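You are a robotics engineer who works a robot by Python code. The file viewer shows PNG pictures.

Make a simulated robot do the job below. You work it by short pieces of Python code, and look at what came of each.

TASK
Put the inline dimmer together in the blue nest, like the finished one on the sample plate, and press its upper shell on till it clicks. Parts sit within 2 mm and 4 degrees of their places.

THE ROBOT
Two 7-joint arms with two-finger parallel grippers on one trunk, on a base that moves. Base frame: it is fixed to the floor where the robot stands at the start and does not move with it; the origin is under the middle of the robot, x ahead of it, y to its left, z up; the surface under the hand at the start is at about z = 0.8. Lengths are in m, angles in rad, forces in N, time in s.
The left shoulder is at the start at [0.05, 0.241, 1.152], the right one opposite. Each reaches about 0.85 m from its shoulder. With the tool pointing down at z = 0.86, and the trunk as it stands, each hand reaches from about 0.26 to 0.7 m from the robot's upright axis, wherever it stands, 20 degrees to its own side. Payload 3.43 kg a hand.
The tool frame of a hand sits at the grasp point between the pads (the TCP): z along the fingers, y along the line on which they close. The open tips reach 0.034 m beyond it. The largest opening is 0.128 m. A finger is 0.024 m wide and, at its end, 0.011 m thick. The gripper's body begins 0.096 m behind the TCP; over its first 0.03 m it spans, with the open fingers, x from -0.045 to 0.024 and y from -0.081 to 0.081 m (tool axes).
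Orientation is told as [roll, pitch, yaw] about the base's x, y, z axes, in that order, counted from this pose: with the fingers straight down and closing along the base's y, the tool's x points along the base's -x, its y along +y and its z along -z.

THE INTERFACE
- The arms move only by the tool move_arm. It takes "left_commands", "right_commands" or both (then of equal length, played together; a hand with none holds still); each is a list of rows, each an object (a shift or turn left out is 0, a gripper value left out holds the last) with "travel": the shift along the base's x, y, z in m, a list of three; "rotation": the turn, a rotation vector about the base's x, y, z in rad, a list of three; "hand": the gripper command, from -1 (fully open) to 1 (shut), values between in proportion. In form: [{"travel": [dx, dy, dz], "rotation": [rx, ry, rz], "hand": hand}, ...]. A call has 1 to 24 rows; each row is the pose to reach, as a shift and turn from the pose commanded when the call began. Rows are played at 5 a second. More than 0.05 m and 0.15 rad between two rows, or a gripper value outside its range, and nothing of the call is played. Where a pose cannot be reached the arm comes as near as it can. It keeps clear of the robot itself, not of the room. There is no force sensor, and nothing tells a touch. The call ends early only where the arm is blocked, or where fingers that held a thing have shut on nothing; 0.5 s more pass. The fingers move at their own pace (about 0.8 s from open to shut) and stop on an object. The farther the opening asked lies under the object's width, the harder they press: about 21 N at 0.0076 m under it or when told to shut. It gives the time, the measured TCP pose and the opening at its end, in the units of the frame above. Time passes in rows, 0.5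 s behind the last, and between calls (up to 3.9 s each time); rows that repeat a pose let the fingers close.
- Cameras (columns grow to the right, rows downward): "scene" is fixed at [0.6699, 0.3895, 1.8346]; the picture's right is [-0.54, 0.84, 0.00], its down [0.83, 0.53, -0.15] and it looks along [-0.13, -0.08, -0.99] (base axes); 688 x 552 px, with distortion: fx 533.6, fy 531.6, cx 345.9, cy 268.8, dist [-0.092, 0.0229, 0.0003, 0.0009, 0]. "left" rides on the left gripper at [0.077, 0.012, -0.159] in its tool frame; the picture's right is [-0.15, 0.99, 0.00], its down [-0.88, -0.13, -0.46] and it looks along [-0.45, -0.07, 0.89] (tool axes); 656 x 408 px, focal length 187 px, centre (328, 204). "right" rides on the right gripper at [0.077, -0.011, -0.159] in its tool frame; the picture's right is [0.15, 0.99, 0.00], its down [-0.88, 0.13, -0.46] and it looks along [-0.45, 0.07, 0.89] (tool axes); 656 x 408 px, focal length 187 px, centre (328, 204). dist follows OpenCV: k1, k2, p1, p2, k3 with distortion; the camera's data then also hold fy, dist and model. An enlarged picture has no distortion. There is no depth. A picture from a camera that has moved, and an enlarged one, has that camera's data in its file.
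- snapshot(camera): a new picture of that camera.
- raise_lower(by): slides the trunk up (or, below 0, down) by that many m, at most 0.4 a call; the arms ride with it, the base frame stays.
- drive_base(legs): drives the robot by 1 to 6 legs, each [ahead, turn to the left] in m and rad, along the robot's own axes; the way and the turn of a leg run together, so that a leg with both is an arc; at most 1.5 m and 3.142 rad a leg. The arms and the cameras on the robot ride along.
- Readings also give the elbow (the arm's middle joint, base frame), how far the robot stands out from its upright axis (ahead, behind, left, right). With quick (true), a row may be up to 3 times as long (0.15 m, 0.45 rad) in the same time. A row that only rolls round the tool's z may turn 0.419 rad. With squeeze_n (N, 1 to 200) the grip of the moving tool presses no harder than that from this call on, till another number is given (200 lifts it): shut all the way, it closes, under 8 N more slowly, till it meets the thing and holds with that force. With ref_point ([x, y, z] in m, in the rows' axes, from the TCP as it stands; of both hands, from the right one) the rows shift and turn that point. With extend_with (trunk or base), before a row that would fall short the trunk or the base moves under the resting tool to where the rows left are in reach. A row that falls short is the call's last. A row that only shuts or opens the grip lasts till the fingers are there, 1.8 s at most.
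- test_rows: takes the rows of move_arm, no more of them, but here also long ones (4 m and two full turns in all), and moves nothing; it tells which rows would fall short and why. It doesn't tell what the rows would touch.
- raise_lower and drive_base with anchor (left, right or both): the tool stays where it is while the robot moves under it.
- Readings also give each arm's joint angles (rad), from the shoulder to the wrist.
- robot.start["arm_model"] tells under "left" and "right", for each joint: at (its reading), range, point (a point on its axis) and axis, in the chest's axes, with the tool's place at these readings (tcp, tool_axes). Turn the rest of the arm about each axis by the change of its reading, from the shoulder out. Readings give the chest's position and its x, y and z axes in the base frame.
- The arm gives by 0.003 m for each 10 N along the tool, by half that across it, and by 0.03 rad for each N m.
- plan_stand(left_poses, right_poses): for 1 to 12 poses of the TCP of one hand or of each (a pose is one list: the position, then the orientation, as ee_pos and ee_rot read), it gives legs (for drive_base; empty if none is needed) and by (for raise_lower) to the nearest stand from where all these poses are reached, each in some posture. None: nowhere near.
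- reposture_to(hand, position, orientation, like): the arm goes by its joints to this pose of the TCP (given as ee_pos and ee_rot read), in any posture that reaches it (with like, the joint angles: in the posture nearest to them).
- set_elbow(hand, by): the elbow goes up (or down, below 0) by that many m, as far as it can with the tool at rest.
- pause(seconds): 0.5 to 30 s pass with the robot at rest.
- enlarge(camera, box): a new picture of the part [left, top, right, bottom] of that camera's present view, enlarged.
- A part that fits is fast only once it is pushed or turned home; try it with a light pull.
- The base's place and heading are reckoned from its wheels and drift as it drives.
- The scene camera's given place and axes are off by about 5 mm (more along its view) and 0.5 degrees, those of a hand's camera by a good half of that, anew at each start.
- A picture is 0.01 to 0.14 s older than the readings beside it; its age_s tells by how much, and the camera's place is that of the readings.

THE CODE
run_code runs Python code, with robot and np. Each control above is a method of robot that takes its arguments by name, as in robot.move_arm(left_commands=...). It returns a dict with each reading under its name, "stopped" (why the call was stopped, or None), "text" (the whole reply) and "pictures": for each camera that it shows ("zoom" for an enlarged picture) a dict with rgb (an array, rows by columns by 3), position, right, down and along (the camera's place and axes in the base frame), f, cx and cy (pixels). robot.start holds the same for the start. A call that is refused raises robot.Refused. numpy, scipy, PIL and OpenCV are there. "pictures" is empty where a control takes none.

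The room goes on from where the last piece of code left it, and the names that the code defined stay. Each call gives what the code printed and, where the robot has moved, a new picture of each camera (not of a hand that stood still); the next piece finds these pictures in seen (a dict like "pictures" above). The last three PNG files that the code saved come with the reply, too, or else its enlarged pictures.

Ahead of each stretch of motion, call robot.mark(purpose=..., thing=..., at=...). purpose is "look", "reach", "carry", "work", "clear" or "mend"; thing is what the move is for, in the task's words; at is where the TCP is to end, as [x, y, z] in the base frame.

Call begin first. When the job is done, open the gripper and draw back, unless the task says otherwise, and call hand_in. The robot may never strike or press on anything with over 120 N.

Request:
begin()

```text
The code runs in /workdir/runs/start0.
time_s: 0.0
left_ee_pos: [0.432, 0.4575, 1.1093]
left_ee_rot: [0.0, -0.001, 0.003]
left_grip_width: 0.1281
left_joint angles: [-0.367, 2.194, 0.429, 1.466, 2.145, -1.618, 0.159]
left_elbow: [0.1325, 0.489, 1.3216]
right_ee_pos: [0.3678, 0.0587, 1.0817]
right_ee_rot: [0.001, -0.001, -0.001]
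right_grip_width: 0.1279
right_joint angles: [1.906, 0.042, -1.405, 1.531, -1.237, 1.754, -1.593]
right_elbow: [0.3409, -0.2346, 1.2593]
trunk travel left (down, up): [-0.323, 0.078]
robot x, y, heading: [0.0001, 0.0011, 0.001]
stands out: [0.477, 0.28, 0.556, 0.297]
chest position: [0.001, 0.0004, 1.1512]
chest axes: [[1.0, 0.0, 0.0], [0.0, 1.0, 0.0], [0.0, 0.0, 1.0]]
at 0 s; pictures: scene, right, left
```

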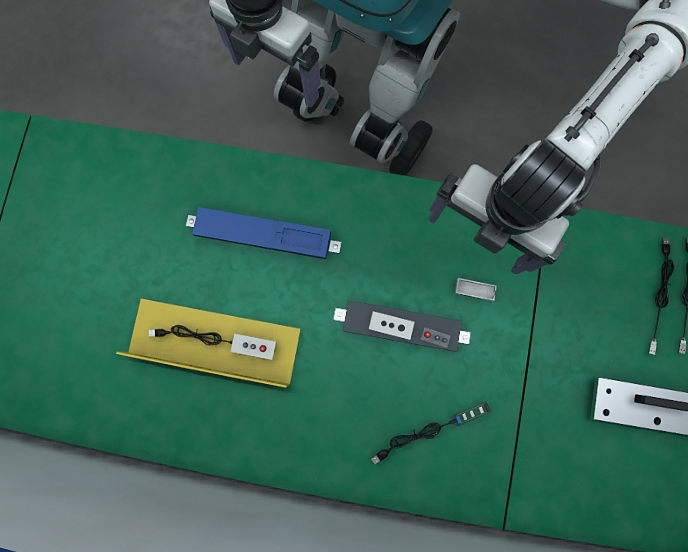

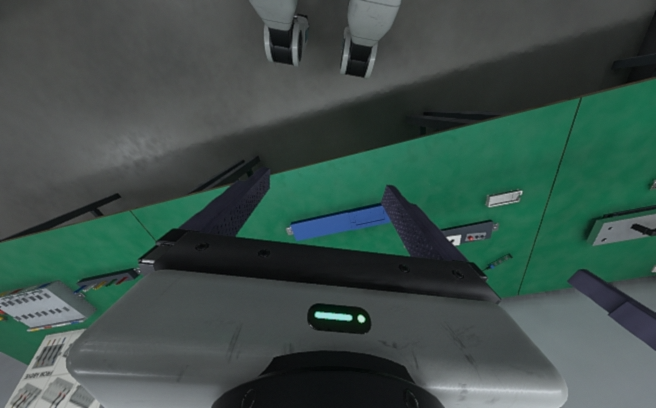

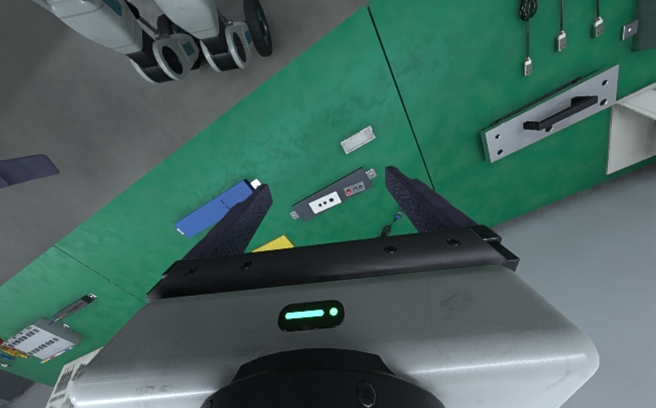

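```python
from PIL import Image
import cv2
print(robot.start.keys())
for k,v in robot.start['pictures'].items():
    print(k,{a:(b if a!='rgb' else b.shape) for a,b in v.items()})
def zoom(cam,box,name=None):
    r=robot.enlarge(camera=cam,box=box)
    p=r['pictures']['zoom']
    if name: Image.fromarray(p['rgb']).save(name)
    return p
z1=zoom('scene',[325,265,505,385],'z1.png')
z2=zoom('scene',[175,185,355,285],'z2.png')
z3=zoom('scene',[130,290,310,400],'z3.png')
print({a:(b if a!='rgb' else b.shape) for a,b in z1.items()})
print(robot.start['arm_model'])
```

```text
dict_keys(['stopped', 'text', 'time_s', 'left_ee_pos', 'left_ee_rot', 'left_grip_width', 'left_joint angles', 'left_elbow', 'right_ee_pos', 'right_ee_rot', 'right_grip_width', 'right_joint angles', 'right_elbow', 'trunk travel left (down, up)', 'robot x, y, heading', 'stands out', 'chest position', 'chest axes', 'pictures', 'arm_model'])
scene {'position': array([0.6699, 0.3895, 1.8346]), 'right': array([-0.5364,  0.8439,  0.    ]), 'down': array([ 0.8338,  0.53  , -0.1545]), 'along': array([-0.1304, -0.0829, -0.988 ]), 'f': 533.6, 'cx': 345.9, 'cy': 268.8, 'fy': 531.6, 'dist': array([-0.092 ,  0.0229,  0.0003,  0.0009,  0.    ]), 'model': 'radial', 'age_s': 0.123, 'rgb': (552, 688, 3)}
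right {'position': array([0.2903, 0.0467, 1.2413]), 'right': array([-0.1461,  0.9892, -0.001 ]), 'down': array([0.8806, 0.1305, 0.4556]), 'along': array([ 0.4509,  0.0657, -0.8902]), 'f': 186.8, 'cx': 328.0, 'cy': 204.0, 'age_s': 0.12, 'rgb': (408, 656, 3)}
left {'position': array([0.3545, 0.4675, 1.2679]), 'right': array([1.443e-01, 9.896e-01, 8.000e-04]), 'down': array([ 0.8802, -0.1287,  0.4569]), 'along': array([ 0.4522, -0.0653, -0.8895]), 'f': 186.8, 'cx': 328.0, 'cy': 204.0, 'age_s': 0.137, 'rgb': (408, 656, 3)}
{'position': array([0.6699, 0.3895, 1.8346]), 'right': array([-0.5364,  0.8439,  0.    ]), 'down': array([ 0.8338,  0.53  , -0.1545]), 'along': array([-0.1304, -0.0829, -0.988 ]), 'f': 2017.0, 'cx': 79.4, 'cy': 58.2, 'age_s': 0.123, 'rgb': (548, 688, 3)}
{'left': {'at': [-0.36652, 2.19388, 0.43005, 1.4666, 2.14553, -1.61757, 0.15935], 'range': [[-1.15192, 2.96706], [-0.40143, 2.56563], [-2.56563, 2.56563], [0.03491, 2.51327], [-2.86234, 2.86234], [-2.00713, 2.00713], [-3.00197, 3.00197]], 'point': [[0.05, 0.1767, 0.0], [0.05, 0.2411, 0.0], [0.0694, 0.3167, 0.0507], [0.1342, 0.488, 0.1687], [0.2311, 0.4896, 0.1841], [0.4323, 0.4575, 0.1937], [0.4323, 0.4574, 0.1387]], 'axis': [[0.0, -1.0, 0.0], [0.9336, 0.0, -0.3584], [-0.2091, -0.8121, -0.5448], [0.1247, 0.5304, -0.8385], [-0.9864, 0.1575, -0.0471], [-0.1576, -0.9875, 0.0002], [-0.0004, 0.0003, 1.0]], 'slides': [False, False, False, False, False, False, False], 'tcp': [0.4324, 0.4574, -0.0423], 'tool_axes': [[-1.0, -0.001, -0.0004], [-0.001, 1.0, -0.0003], [0.0004, -0.0003, -1.0]]}, 'right': {'at': [1.90607, 0.04136, -1.40516, 1.52996, -1.23744, 1.75423, -1.59401], 'range': [[-1.15192, 2.96706], [-0.40143, 2.56563], [-2.56563, 2.56563], [0.03491, 2.51327], [-2.86234, 2.86234], [-2.00713, 2.00713], [-3.00197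, 3.00197]], 'point': [[0.05, -0.1768, 0.0], [0.05, -0.2412, 0.0], [0.1377, -0.245, 0.0306], [0.3422, -0.2343, 0.1053], [0.3632, -0.1415, 0.1293], [0.3679, 0.059, 0.1665], [0.3679, 0.059, 0.1115]], 'axis': [[0.0, -1.0, 0.0], [0.3291, 0.0, -0.9443], [0.9435, -0.0414, 0.3288], [-0.3311, -0.1648, 0.9291], [0.0228, 0.9829, 0.1825], [-0.9997, 0.0232, 0.0001], [-0.0001, 0.0, -1.0]], 'slides': [False, False, False, False, False, False, False], 'tcp': [0.3679, 0.059, -0.0695], 'tool_axes': [[-1.0, 0.0, 0.0001], [0.0, 1.0, 0.0], [-0.0001, 0.0, -1.0]]}}
at 0 s; pictures: z1.png, z2.png, z3.png
```

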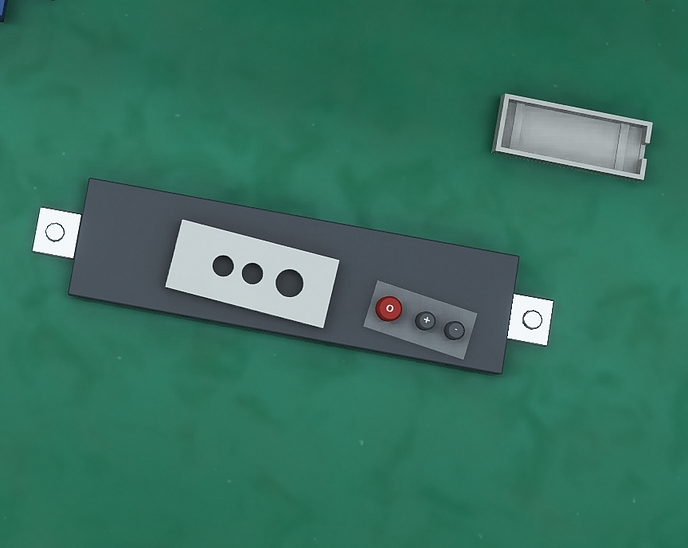

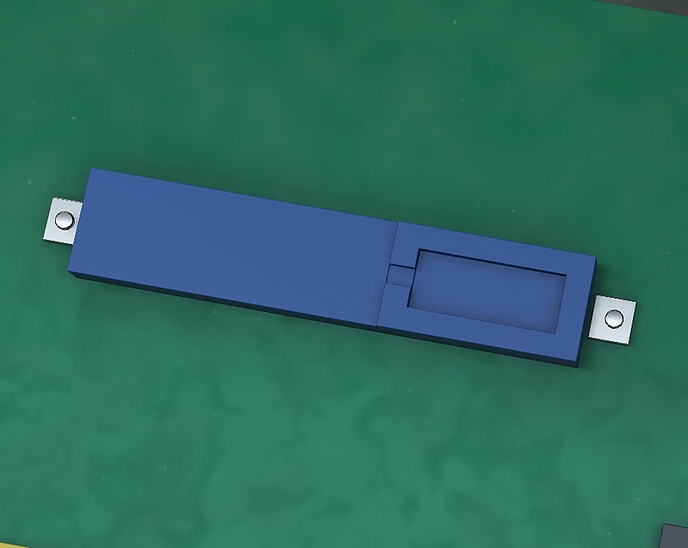

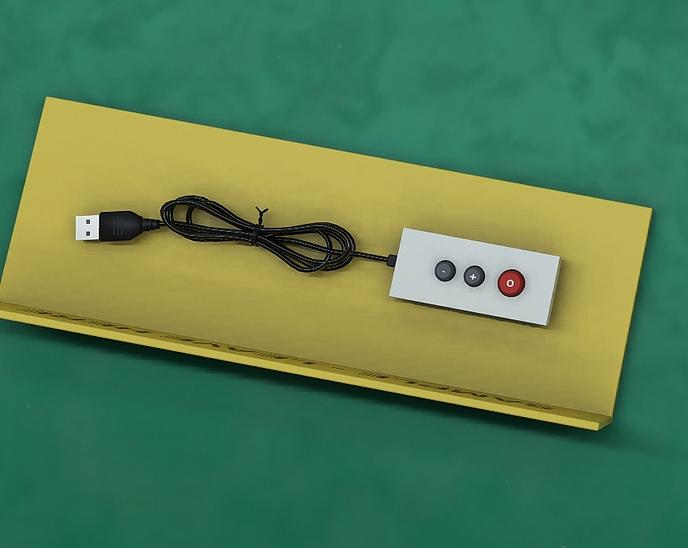

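```python
Z={}
Z['board']=zoom('scene',[365,385,505,485],'z1.png')
Z['board2']=zoom('scene',[437,383,507,443],'z2.png')
Z['low']=zoom('scene',[441,262,511,318],'z3.png')
for k,p in Z.items(): print(k,p['f'],p['cx'],p['cy'],p['rgb'].shape)
```

```text
board 2559.7 -91.8 -539.3 (548, 688, 3)
board2 4673.6 -774.6 -1010.1 (548, 688, 3)
low 5157.4 -921.4 66.5 (548, 688, 3)
at 0 s; pictures: z1.png, z2.png, z3.png
```

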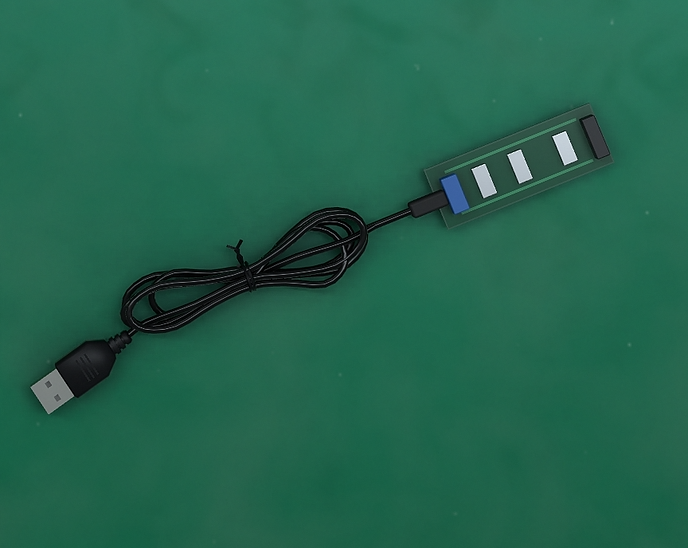

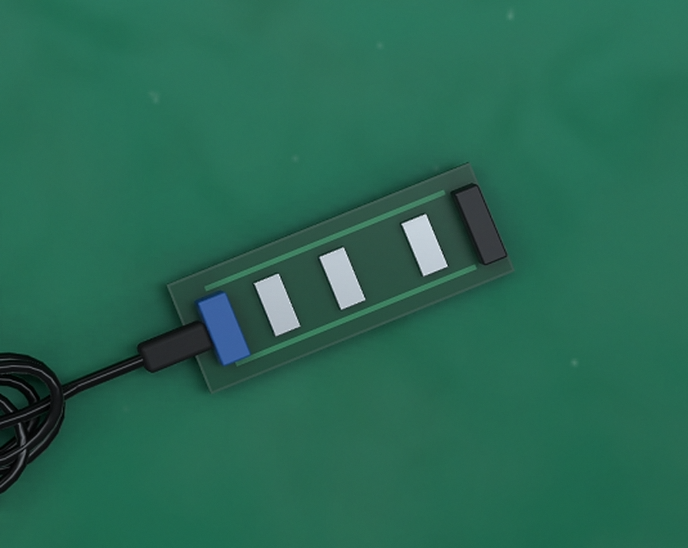

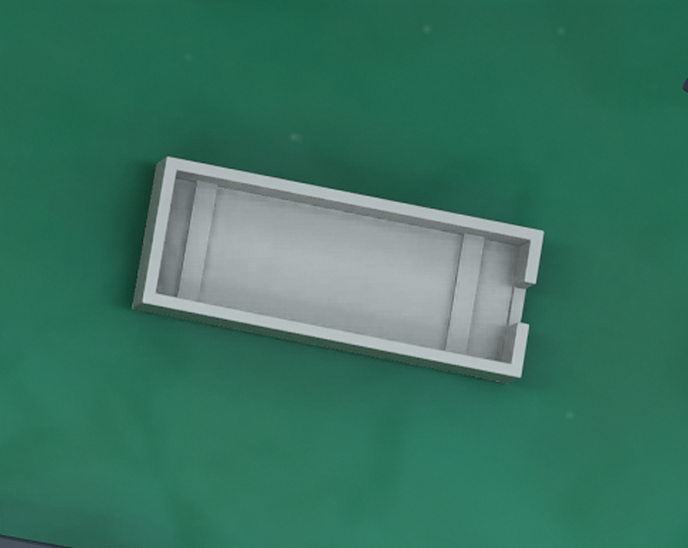

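```python
Z['key']=zoom('scene',[405,313,465,361],'z1.png')
Z['up']=zoom('scene',[360,300,424,351],'z2.png')
Z['nest']=zoom('scene',[265,208,345,272],'z3.png')
for k,p in Z.items(): print(k,p['f'],p['cx'],p['cy'],p['rgb'].shape)
```

```text
board 2559.7 -91.8 -539.3 (548, 688, 3)
board2 4673.6 -774.6 -1010.1 (548, 688, 3)
low 5157.4 -921.4 66.5 (548, 688, 3)
key 5989.7 -661.3 -498.5 (548, 688, 3)
up 5682.0 -148.6 -334.1 (548, 688, 3)
nest 4533.2 692.7 520.0 (548, 688, 3)
at 0 s; pictures: z1.png, z2.png, z3.png
```

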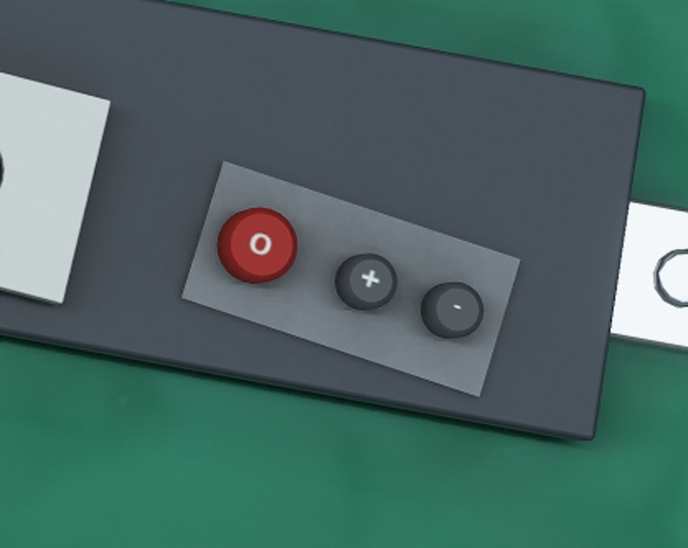

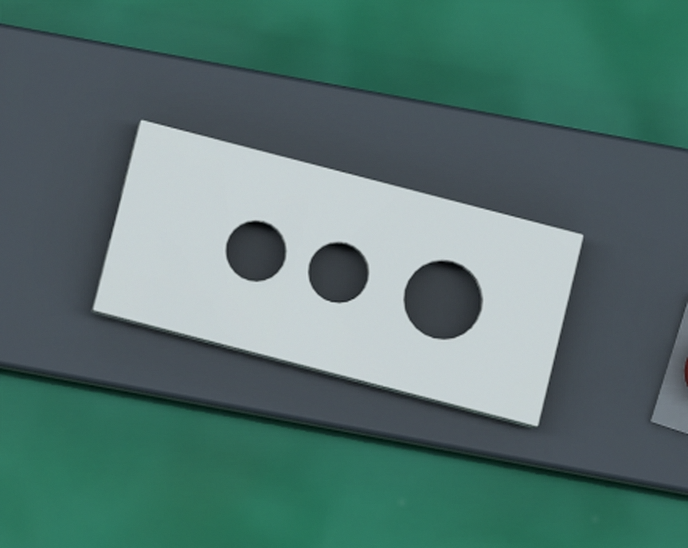

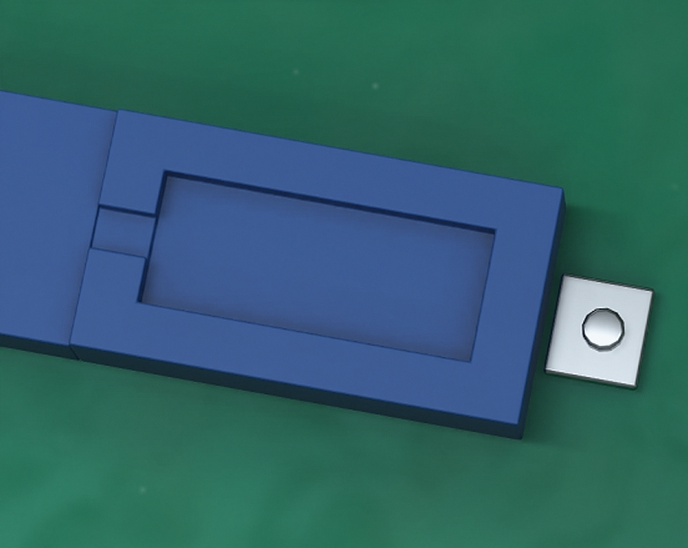

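```python
Z['samp']=zoom('scene',[218,318,288,374],'z1.png')
Z['L1']=zoom('left',[280,115,420,245],'z2.png')
Z['R1']=zoom('right',[420,170,550,280],'z3.png')
for k,p in Z.items(): print(k,p['f'],p['cx'],p['cy'],p['rgb'].shape)
```

```text
board 2559.7 -91.8 -539.3 (548, 688, 3)
board2 4673.6 -774.6 -1010.1 (548, 688, 3)
low 5157.4 -921.4 66.5 (548, 688, 3)
key 5989.7 -661.3 -498.5 (548, 688, 3)
up 5682.0 -148.6 -334.1 (548, 688, 3)
nest 4533.2 692.7 520.0 (548, 688, 3)
samp 5120.8 1242.2 -475.3 (548, 688, 3)
L1 586.3 259.0 279.3 (408, 656, 3)
R1 692.9 -254.3 126.1 (408, 656, 3)
at 0 s; pictures: z1.png, z2.png, z3.png
```

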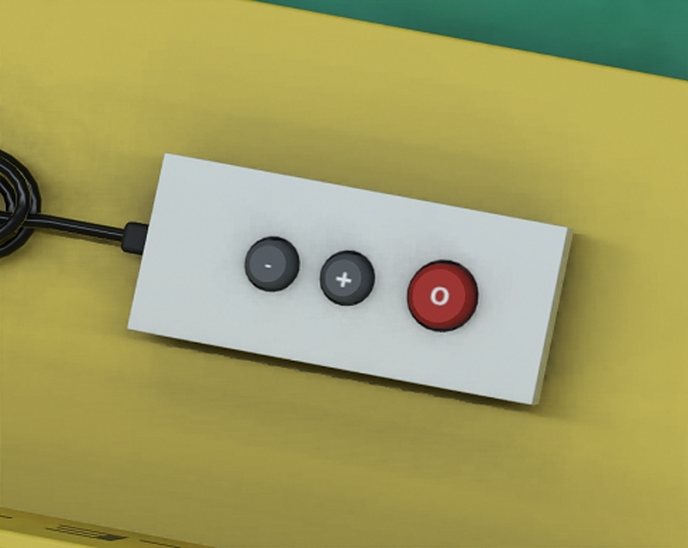

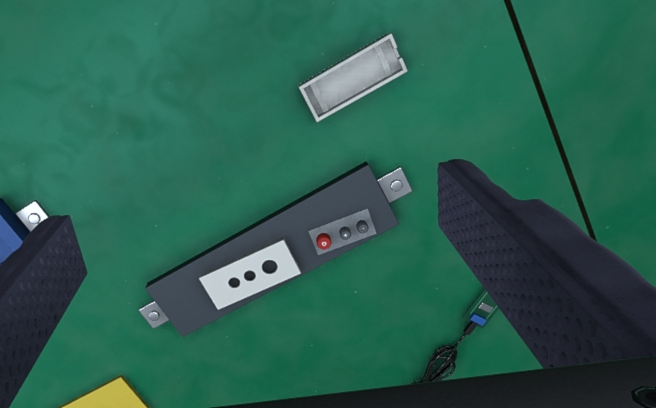

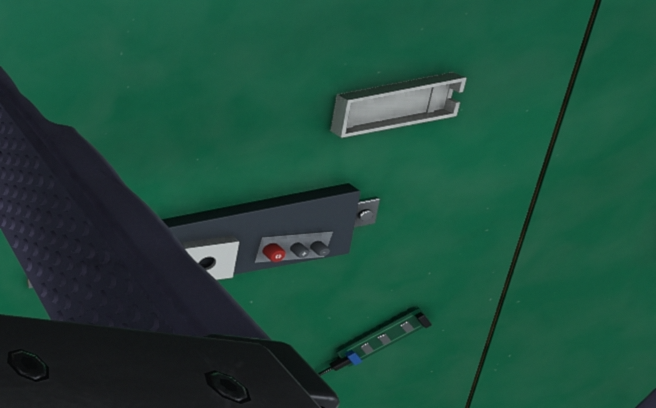

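```python
Z['Llow']=zoom('left',[328,118,392,160],'z1.png')
Z['Rlow']=zoom('right',[474,178,538,220],'z2.png')
Z['Rnest']=zoom('right',[335,190,415,240],'z3.png')
for k in ['Llow','Rlow','Rnest']: p=Z[k];print(k,p['f'],p['cx'],p['cy'],p['rgb'].shape)
```

```text
Llow 1814.7 17.1 835.4 (408, 656, 3)
Rlow 1814.7 -1401.1 252.6 (408, 656, 3)
Rnest 1524.4 -55.5 114.2 (408, 656, 3)
at 0 s; pictures: z1.png, z2.png, z3.png
```

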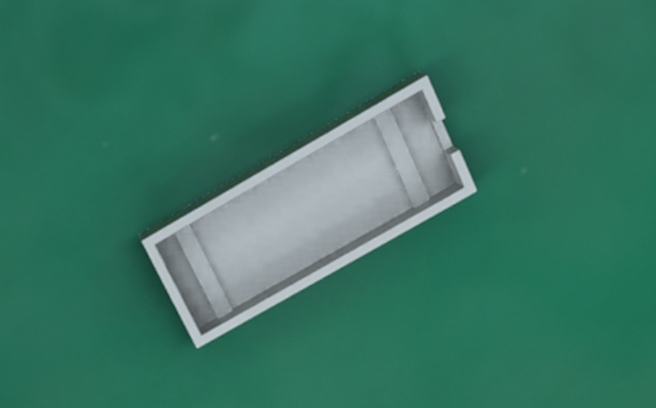

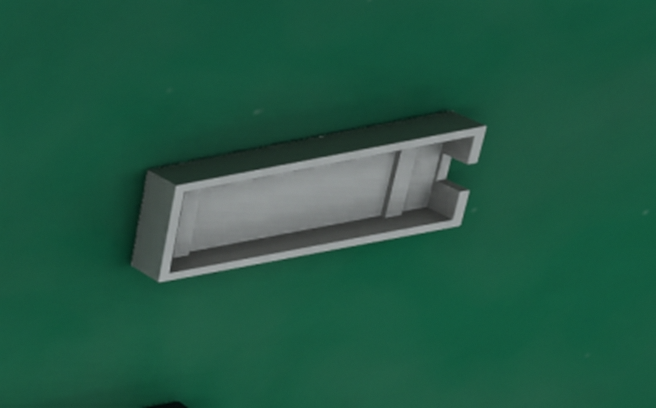

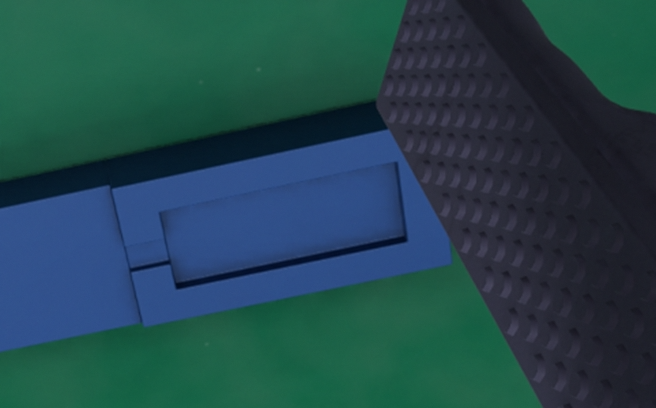

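```python
Z['Ltray']=zoom('left',[295,165,385,222],'z1.png')
Z['Rtray']=zoom('right',[440,213,510,257],'z2.png')
Z['Rboard']=zoom('right',[470,240,530,280],'z3.png')
for k in ['Ltray','Rtray','Rboard']: p=Z[k];print(k,p['f'],p['cx'],p['cy'],p['rgb'].shape)
```

```text
Ltray 1337.2 242.1 279.2 (408, 656, 3)
Rtray 1732.2 -1035.1 -83.5 (408, 656, 3)
Rboard 1905.5 -1426.4 -367.2 (408, 656, 3)
at 0 s; pictures: z1.png, z2.png, z3.png
```

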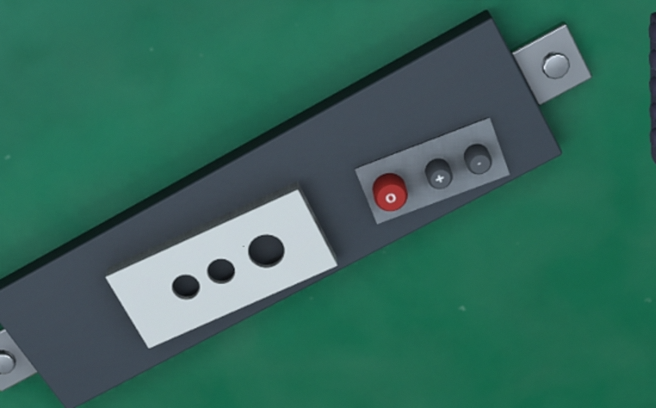

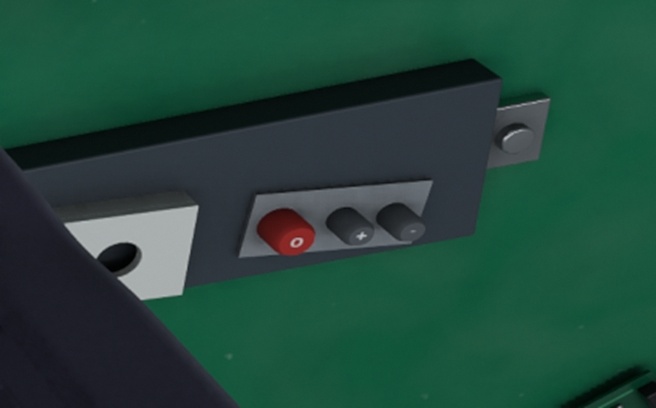

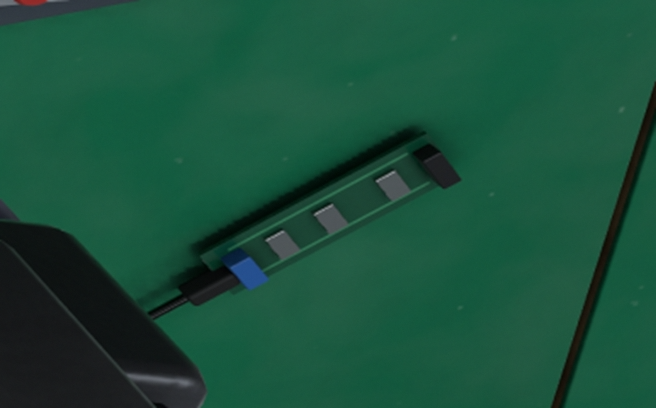

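```python
np.set_printoptions(precision=4,suppress=True,linewidth=150)
def ray(p,uv):
    d=np.array(p['along'])+np.array(p['right'])*(uv[0]-p['cx'])/p['f']+np.array(p['down'])*(uv[1]-p['cy'])/p.get('fy',p['f'])
    return np.array(p['position']),d/np.linalg.norm(d)
def onz(p,uv,z):
    o,d=ray(p,uv); return o+d*(z-o[2])/d[2]
def proj(p,X):
    X=np.atleast_2d(X)-p['position']
    z=X@p['along']
    return np.stack([p['cx']+p['f']*(X@p['right'])/z,p['cy']+p.get('fy',p['f'])*(X@p['down'])/z],1)
def tri(obs):
    A=np.zeros((3,3));b=np.zeros(3)
    rs=[ray(p,uv) for p,uv in obs]
    for o,d in rs:
        M=np.eye(3)-np.outer(d,d);A+=M;b+=M@o
    X=np.linalg.solve(A,b)
    return X,[round(1000*np.linalg.norm(np.cross(X-o,d)),1) for o,d in rs]
pts={
'low A':[('low',(167,156)),('Llow',(142,241)),('Rlow',(176,186))],
'low B':[('low',(544,231)),('Llow',(427,76)),('Rlow',(487,125))],
'low C':[('low',(521,377)),('Llow',(477,190)),('Rlow',(461,225))],
'low D':[('low',(142,302)),('Llow',(197,348)),('Rlow',(159,282))],
'low Dbot':[('low',(132,309)),('Rlow',(132,264))],
'key A':[('key',(223,161)),('Ltray',(356,169)),('Rtray',(256,194))],
'key B':[('key',(520,260)),('Ltray',(490,118)),('Rtray',(432,181))],
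'key C':[('key',(479,396)),('Ltray',(509,174))],
'key D':[('key',(182,297)),('Ltray',(377,223)),('Rtray',(240,257))],
'red top':[('key',(260,244)),('Ltray',(390.5,198)),('Rtray',(296,242))],
'plus top':[('key',(370,279)),('Ltray',(439.5,178.5)),('Rtray',(361,236))],
'minus top':[('key',(457.5,307)),('Ltray',(479.5,163)),('Rtray',(413,231))],
'up A':[('up',(141,120)),('Ltray',(106,277))],
'up B':[('up',(584,235)),('Ltray',(300,190)),('Rtray',(198,205))],
'up C':[('up',(538,426)),('Ltray',(337,265)),('Rtray',(183,294))],
'up D':[('up',(94,310)),('Ltray',(149,348))],
'tray B':[('key',(645,90)),('Ltray',(492,17)),('Rtray',(501,80))],
'tray C':[('key',(594,436)),('Ltray',(561,152)),('Rtray',(476,234))],
'nest pA':[('nest',(164,170)),('Rnest',(160,211))],
'nest pB':[('nest',(496,229)),('Rnest',(398,162))],
'nest pC':[('nest',(471,362)),('Rnest',(408,241))],
'nest pD':[('nest',(137,302)),('Rnest',(176,289))],
'nest oA':[('nest',(118,110)),('Rnest',(113,188))],
'nest oC':[('nest',(519,424)),('Rnest',(450,264))],
'nest oD':[('nest',(71,344)),('Rnest',(144,327))],
'spot1':[('nest',(375,86)),('Rnest',(258.5,69.5))],
'spot2':[('nest',(296,72)),('Rnest',(200,82))],
'spot3':[('low',(294,137)),('Llow',(214,137)),('Rlow',(257,112))],
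'spot4':[('low',(570,414)),('Llow',(524,171)),('Rlow',(476,212))],
'sw1':[('board2',(277,304)),('Rboard',(283,244))],
'sw2':[('board2',(342,278)),('Rboard',(331,218))],
'sw3':[('board2',(424,245)),('Rboard',(393,185))],
'spot5':[('board2',(510,15)),('Rboard',(454,38))],
'spot6':[('board2',(154,97)),('Rboard',(178,160))],
}
for k,v in pts.items():
    X,e=tri([(Z[a],uv) for a,uv in v]); print(k,X,e)
```

```text
low A [0.4317 0.4927 0.8025] [np.float64(5.6), np.float64(5.1), np.float64(0.8)]
low B [0.4039 0.5648 0.8008] [np.float64(5.6), np.float64(5.6), np.float64(0.5)]
low C [0.4319 0.5758 0.8007] [np.float64(5.4), np.float64(5.5), np.float64(0.5)]
low D [0.4597 0.5036 0.8023] [np.float64(5.4), np.float64(5.2), np.float64(0.8)]
low Dbot [0.4597 0.5092 0.787 ] [np.float64(1.3), np.float64(1.3)]
key A [0.5493 0.487  0.805 ] [np.float64(4.9), np.float64(4.8), np.float64(1.1)]
key B [0.5367 0.5383 0.8045] [np.float64(5.2), np.float64(5.2), np.float64(0.8)]
key C [0.5602 0.5438 0.8066] [np.float64(5.2), np.float64(5.2)]
key D [0.5725 0.4929 0.8055] [np.float64(5.1), np.float64(5.1), np.float64(1.1)]
red top [0.5589 0.4984 0.8142] [np.float64(5.1), np.float64(5.1), np.float64(1.1)]
plus top [0.554  0.5171 0.8138] [np.float64(5.2), np.float64(5.2), np.float64(1.0)]
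minus top [0.5501 0.5321 0.8135] [np.float64(5.1), np.float64(5.2), np.float64(1.0)]
up A [0.576  0.3879 0.8183] [np.float64(4.3), np.float64(4.3)]
up B [0.5517 0.4651 0.8117] [np.float64(4.9), np.float64(4.6), np.float64(1.2)]
up C [0.5847 0.4757 0.812 ] [np.float64(5.0), np.float64(5.0), np.float64(1.2)]
up D [0.6092 0.3986 0.8175] [np.float64(4.5), np.float64(4.5)]
tray B [0.5    0.5417 0.8022] [np.float64(5.4), np.float64(5.3), np.float64(0.3)]
tray C [0.555  0.5644 0.8024] [np.float64(5.2), np.float64(5.6), np.float64(1.1)]
nest pA [0.5322 0.1549 0.8108] [np.float64(1.7), np.float64(1.7)]
nest pB [0.503  0.2272 0.8104] [np.float64(2.0), np.float64(2.0)]
nest pC [0.5321 0.2392 0.8094] [np.float64(1.9), np.float64(1.9)]
nest pD [0.5615 0.1668 0.8105] [np.float64(1.8), np.float64(1.8)]
nest oA [0.526  0.138  0.8108] [np.float64(1.7), np.float64(1.7)]
nest oC [0.5386 0.2561 0.8092] [np.float64(2.3), np.float64(2.3)]
nest oD [0.5779 0.1593 0.8109] [np.float64(1.9), np.float64(1.9)]
spot1 [0.486  0.1809 0.7903] [np.float64(2.2), np.float64(2.2)]
spot2 [0.4932 0.1631 0.7903] [np.float64(2.3), np.float64(2.3)]
spot3 [0.4118 0.5138 0.791 ] [np.float64(5.6), np.float64(5.3), np.float64(0.6)]
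spot4 [0.4308 0.5899 0.7903] [np.float64(5.4), np.float64(5.6), np.float64(0.4)]
sw1 [0.6536 0.648  0.7915] [np.float64(0.6), np.float64(0.6)]
sw2 [0.6413 0.6572 0.7913] [np.float64(0.6), np.float64(0.6)]
sw3 [0.6258 0.6687 0.7912] [np.float64(0.7), np.float64(0.7)]
spot5 [0.5732 0.6613 0.7854] [np.float64(0.9), np.float64(0.9)]
spot6 [0.6302 0.6043 0.7855] [np.float64(0.9), np.float64(0.9)]
at 0 s; pictures: none, as the robot has not moved
```

```python
Z['base']=zoom('scene',[200,0,500,240],'z1.png')
Z['Rbase']=zoom('right',[200,0,560,220],'z2.png')
Z['Lbase']=zoom('left',[0,0,400,250],'z3.png')
S0=robot.start['pictures']['scene']
def und(p,uv):
    K=np.array([[p['f'],0,p['cx']],[0,p['fy'],p['cy']],[0,0,1]])
    return cv2.undistortPoints(np.array([[uv]],float),K,np.array(p['dist']),P=K)[0,0]
for uv in [(30,115),(390,172),(688,228)]:
    X=onz(S0,und(S0,uv),0.795);print(X,X[:2]@[0.927,0.375])
d=np.deg2rad
poses=[[0.43,0.535,0.83,0,0,d(-69)],[0.532,0.197,0.85,0,0,d(112)],[0.66,0.64,0.83,0,0,d(143)],[0.555,0.52,0.84,0,0,d(-76)],[0.58,0.43,0.84,0,0,d(108)],[0.66,0.64,0.90,0,0,d(143)],[0.532,0.197,0.92,0,0,d(112)]]
r=robot.plan_stand(left_poses=poses);print(r['text'])
```

```text
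[ 0.6138 -0.4533  0.795 ] 0.399005165365317
[0.3154 0.2706 0.795 ] 0.3938500783901827
[0.0805 0.8534 0.795 ] 0.39465992002927425
legs: [[0.0, 1.25], [0.2372, 0.0], [0.0, -1.773]]
by: 0.0
at 0 s; pictures: scene, z1.png, z2.png, z3.png
```

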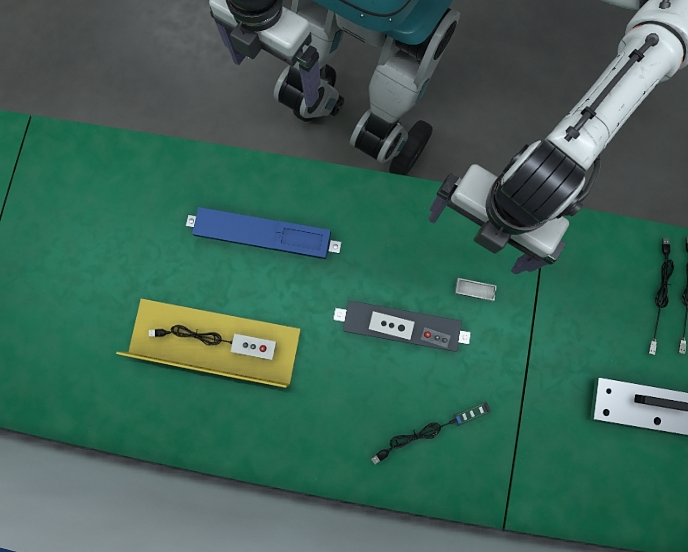

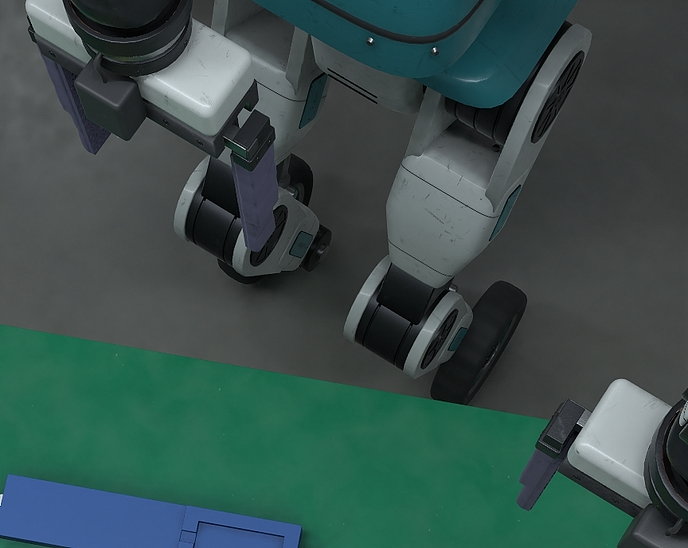

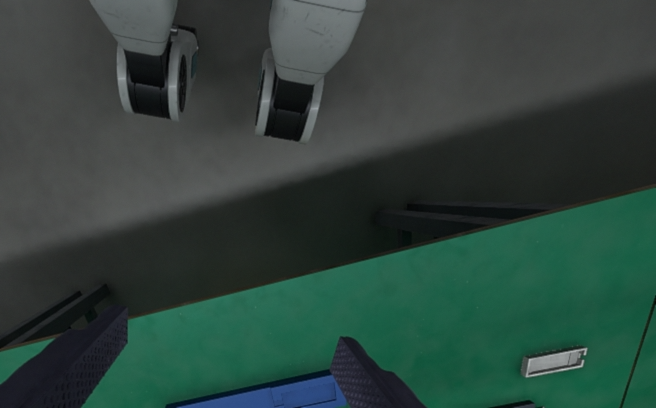

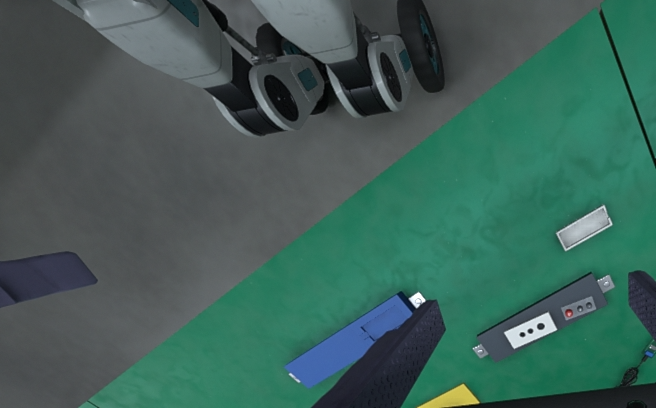

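```python
from scipy.spatial.transform import Rotation as Rot
from scipy.optimize import least_squares
print('knee L',tri([(Z['base'],(378,345)),(Z['Rbase'],(284,135))]))
print('knee hub',tri([(Z['base'],(438,338)),(Z['Lbase'],(392,80))]))
for z in [0.0,0.05]:
    print('foot',onz(Z['Rbase'],(380,215),z),onz(Z['Rbase'],(105,290),z))
for z in [0.65,0.75,0.8,0.9,1.0]:
    print(z,onz(Z['base'],(485,106),z),onz(Z['base'],(400,75),z),onz(Z['base'],(585,30),z))
AM=robot.start['arm_model']
def fk(hand,q):
    m=AM[hand];R=np.eye(3);t=np.zeros(3);P=[]
    for i in range(7):
        p=np.array(m['point'][i]);a=np.array(m['axis'][i]);a=a/np.linalg.norm(a)
        P.append(R@p+t)
        Ri=Rot.from_rotvec(a*(q[i]-m['at'][i])).as_matrix()
        t=R@(p-Ri@p)+t;R=R@Ri
    return R@np.array(m['tcp'])+t,R@np.array(m['tool_axes']).T,P
m=AM['left'];P=np.array(m['point'])
print(np.linalg.norm(P[3]-P[1]),np.linalg.norm(P[5]-P[3]))
for q4 in [0.035,0.2,0.4,0.6,0.8,1.0,1.5,2.0,2.5]:
    q=np.array(m['at']);q[3]=q4;_,_,PP=fk('left',q);print(q4,np.linalg.norm(PP[5]-PP[1]))
Z['b2']=zoom('left',[0,0,300,190],'z1.png')
Z['b3']=zoom('right',[0,230,200,408],'z2.png')
```

```text
knee L (array([0.1636, 0.1315, 0.411 ]), [np.float64(0.8), np.float64(0.8)])
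knee hub (array([0.1356, 0.1994, 0.4656]), [np.float64(0.4), np.float64(0.4)])
foot [0.2706 0.5343 0.    ] [ 0.6563 -0.3734  0.    ]
foot [0.2714 0.5146 0.05  ] [ 0.6415 -0.3565  0.05  ]
0.65 [-0.048  0.128  0.65 ] [-0.0294  0.0297  0.65  ] [-0.1856  0.174   0.65  ]
0.75 [0.0126 0.1501 0.75  ] [0.0296 0.0601 0.75  ] [-0.1134  0.1922  0.75  ]
0.8 [0.0429 0.1611 0.8   ] [0.0591 0.0752 0.8   ] [-0.0773  0.2013  0.8   ]
0.9 [0.1035 0.1832 0.9   ] [0.1182 0.1056 0.9   ] [-0.0051  0.2195  0.9   ]
1.0 [0.1641 0.2052 1.    ] [0.1772 0.136  1.    ] [0.0671 0.2377 1.    ]
0.31065888044606094 0.30069728964525105
0.035 0.6106492401370789
0.2 0.6109945975500602
0.4 0.6058444658224315
0.6 0.5946426074496732
0.8 0.5775010446112554
1.0 0.5545912135205707
1.5 0.4737201533558359
2.0 0.36341850752584315
2.5 0.23057667892279707
at 0 s; pictures: z1.png, z2.png
```

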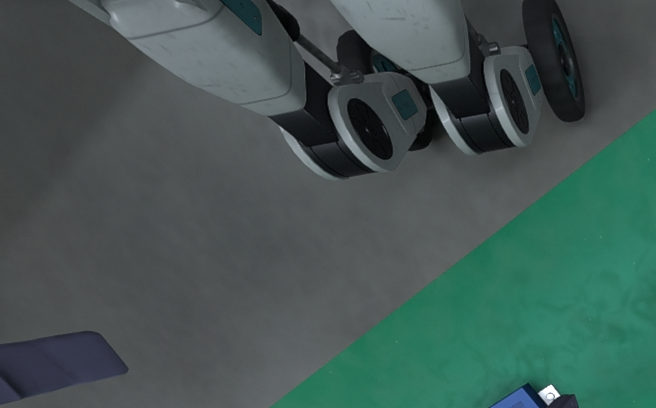

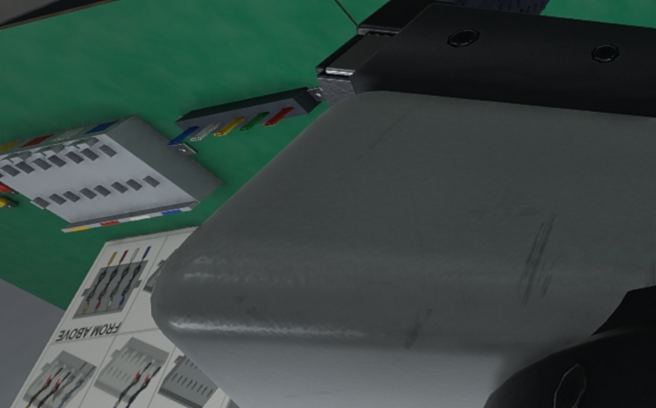

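```python
def camR(p):
    R=np.stack([p['right'],p['down'],p['along']],1);U,_,V=np.linalg.svd(R);return U@V
def corr(p,c):
    R=camR(p);q=dict(p);q['position']=np.array(p['position'])+R@c[:3]
    R2=R@Rot.from_rotvec(c[3:6]).as_matrix()
    q['right'],q['down'],q['along']=R2.T;return q
def which(k): return 1 if k[0]=='L' else 2 if k[0]=='R' else 0
names=list(pts.keys())
X0=np.array([tri([(Z[a],uv) for a,uv in pts[k]])[0] for k in names])
sig=np.array([[.004,.004,.008,.007,.007,.007],[.002,.002,.003,.004,.004,.004],[.002,.002,.003,.004,.004,.004]])
groups=[[k for k in names if k.startswith('spot')]+['low Dbot'],['low A','low B','low C','low D'],['key A','key B','key C','key D'],['up A','up B','up C','up D'],[k for k in names if k.startswith('nest')],['sw1','sw2','sw3'],['tray B','tray C'],['red top','plus top','minus top']]
def res(x):
    C=x[:18].reshape(3,6);X=x[18:].reshape(-1,3);r=[(C/sig).ravel()]
    cams={a:corr(Z[a],C[which(a)]) for a in set(a for k in names for a,_ in pts[k])}
    for i,k in enumerate(names):
        for a,uv in pts[k]:
            r.append((proj(cams[a],X[i])[0]-uv)/1.0)
    for g in groups:
        z=np.array([X[names.index(k),2] for k in g]);r.append((z-z.mean())/0.0002)
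    return np.concatenate(r)
s=least_squares(res,np.r_[np.zeros(18),X0.ravel()],x_scale=0.001)
C0=s.x[:18].reshape(3,6);XX=dict(zip(names,s.x[18:].reshape(-1,3)))
print(C0,np.sqrt(np.mean(s.fun**2)))
for k in names: print(k,XX[k])
def dist(a,b): return round(1000*np.linalg.norm(XX[a]-XX[b]),1)
for o in ['low ','key ','up ','nest p']:
    v=XX[o+'B']-XX[o+'A']+XX[o+'C']-XX[o+'D']
    print(o,dist(o+'A',o+'B'),dist(o+'D',o+'C'),dist(o+'A',o+'D'),dist(o+'B',o+'C'),np.mean([XX[o+c] for c in 'ABCD'],0),np.rad2deg(np.arctan2(v[1],v[0])))
```

```text
[[-0.0007  0.0003  0.0071  0.0024 -0.005  -0.0055]
 [ 0.0006  0.0007  0.0002 -0.0003  0.004   0.0001]
 [-0.0002 -0.0006 -0.0013 -0.0054 -0.0015  0.0019]] 0.46317444611012093
low A [0.433  0.4898 0.8056]
low B [0.4052 0.5606 0.8056]
low C [0.4328 0.5716 0.8056]
low D [0.4607 0.5007 0.8056]
low Dbot [0.4608 0.501  0.795 ]
key A [0.5498 0.4843 0.8086]
key B [0.5369 0.535  0.8087]
key C [0.5601 0.5409 0.8087]
key D [0.573  0.4904 0.8088]
red top [0.5593 0.4958 0.8176]
plus top [0.5543 0.5143 0.8176]
minus top [0.5503 0.529  0.8175]
up A [0.5776 0.3856 0.815 ]
up B [0.5523 0.4626 0.8149]
up C [0.5852 0.4734 0.815 ]
up D [0.6105 0.3965 0.815 ]
tray B [0.5006 0.5383 0.8066]
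tray C [0.555  0.5609 0.8068]
nest pA [0.5338 0.1521 0.8148]
nest pB [0.5044 0.2237 0.8149]
nest pC [0.5333 0.2356 0.8148]
nest pD [0.5628 0.1639 0.8148]
nest oA [0.5277 0.1353 0.8148]
nest oC [0.5395 0.2524 0.8148]
nest oD [0.5792 0.1567 0.8149]
spot1 [0.4877 0.1777 0.795 ]
spot2 [0.495  0.1601 0.7949]
spot3 [0.4131 0.5104 0.7949]
spot4 [0.4317 0.5855 0.7951]
sw1 [0.6516 0.6381 0.8006]
sw2 [0.6395 0.6469 0.8006]
sw3 [0.6242 0.6581 0.8006]
spot5 [0.5723 0.6506 0.7949]
spot6 [0.6287 0.595  0.7948]
low  76.1 76.2 29.8 29.7 [0.4329 0.5307 0.8056] 111.43412788611815
key  52.3 52.1 24.0 23.9 [0.5549 0.5126 0.8087] 104.27060369905632
up  81.1 80.9 34.7 34.7 [0.5814 0.4295 0.815 ] 108.2015708803414
nest p 77.4 77.6 31.4 31.2 [0.5336 0.1938 0.8148] 112.38016919716647
at 0 s; pictures: none, as the robot has not moved
```

```python
def crop(p,box,name,gamma=1.0,over=None,lines=None,W=1100,step=20):
    x0,y0,x1,y1=box;s=W/(x1-x0)
    H=int((y1-y0)*s)
    M=np.array([[1/s,0,x0-0.5+0.5/s],[0,1/s,y0-0.5+0.5/s]])
    im=cv2.warpAffine(p['rgb'],M,(W,H),flags=cv2.INTER_CUBIC|cv2.WARP_INVERSE_MAP)
    im=(255*(im/255.)**gamma).astype(np.uint8).copy()
    for x in range(int(np.ceil(x0/step))*step,int(x1),step):
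        X=int((x-x0)*s);cv2.line(im,(X,0),(X,8),(255,255,0),1);cv2.putText(im,str(x),(X-12,20),0,0.38,(255,255,0),1)
    for y in range(int(np.ceil(y0/step))*step,int(y1),step):
        Y=int((y-y0)*s);cv2.line(im,(0,Y),(8,Y),(255,255,0),1);cv2.putText(im,str(y),(10,Y+4),0,0.38,(255,255,0),1)
    f=lambda uv:(int(round(((uv[0]-x0)*s-0.5)*16)),int(round(((uv[1]-y0)*s-0.5)*16)))
    if over is not None:
        for uv in over: cv2.circle(im,f(uv),48,(255,0,255),1,cv2.LINE_AA,4)
    if lines is not None:
        for L in lines:
            col=(255,60,60)
            if isinstance(L,tuple): L,col=L
            uv=proj(p,L)
            for a,b in zip(uv[:-1],uv[1:]): cv2.line(im,f(a),f(b),col,1,cv2.LINE_AA,4)
    Image.fromarray(im).save(name);return s
print(crop(Z['Rboard'],[160,110,480,330],'z1.png',0.6))
print(crop(Z['board2'],[110,140,550,420],'z2.png',0.6))
print(crop(Z['Rlow'],[300,90,520,260],'z3.png',0.7))
```

```text
3.4375
2.5
5.0
at 0 s; pictures: z1.png, z2.png, z3.png
```

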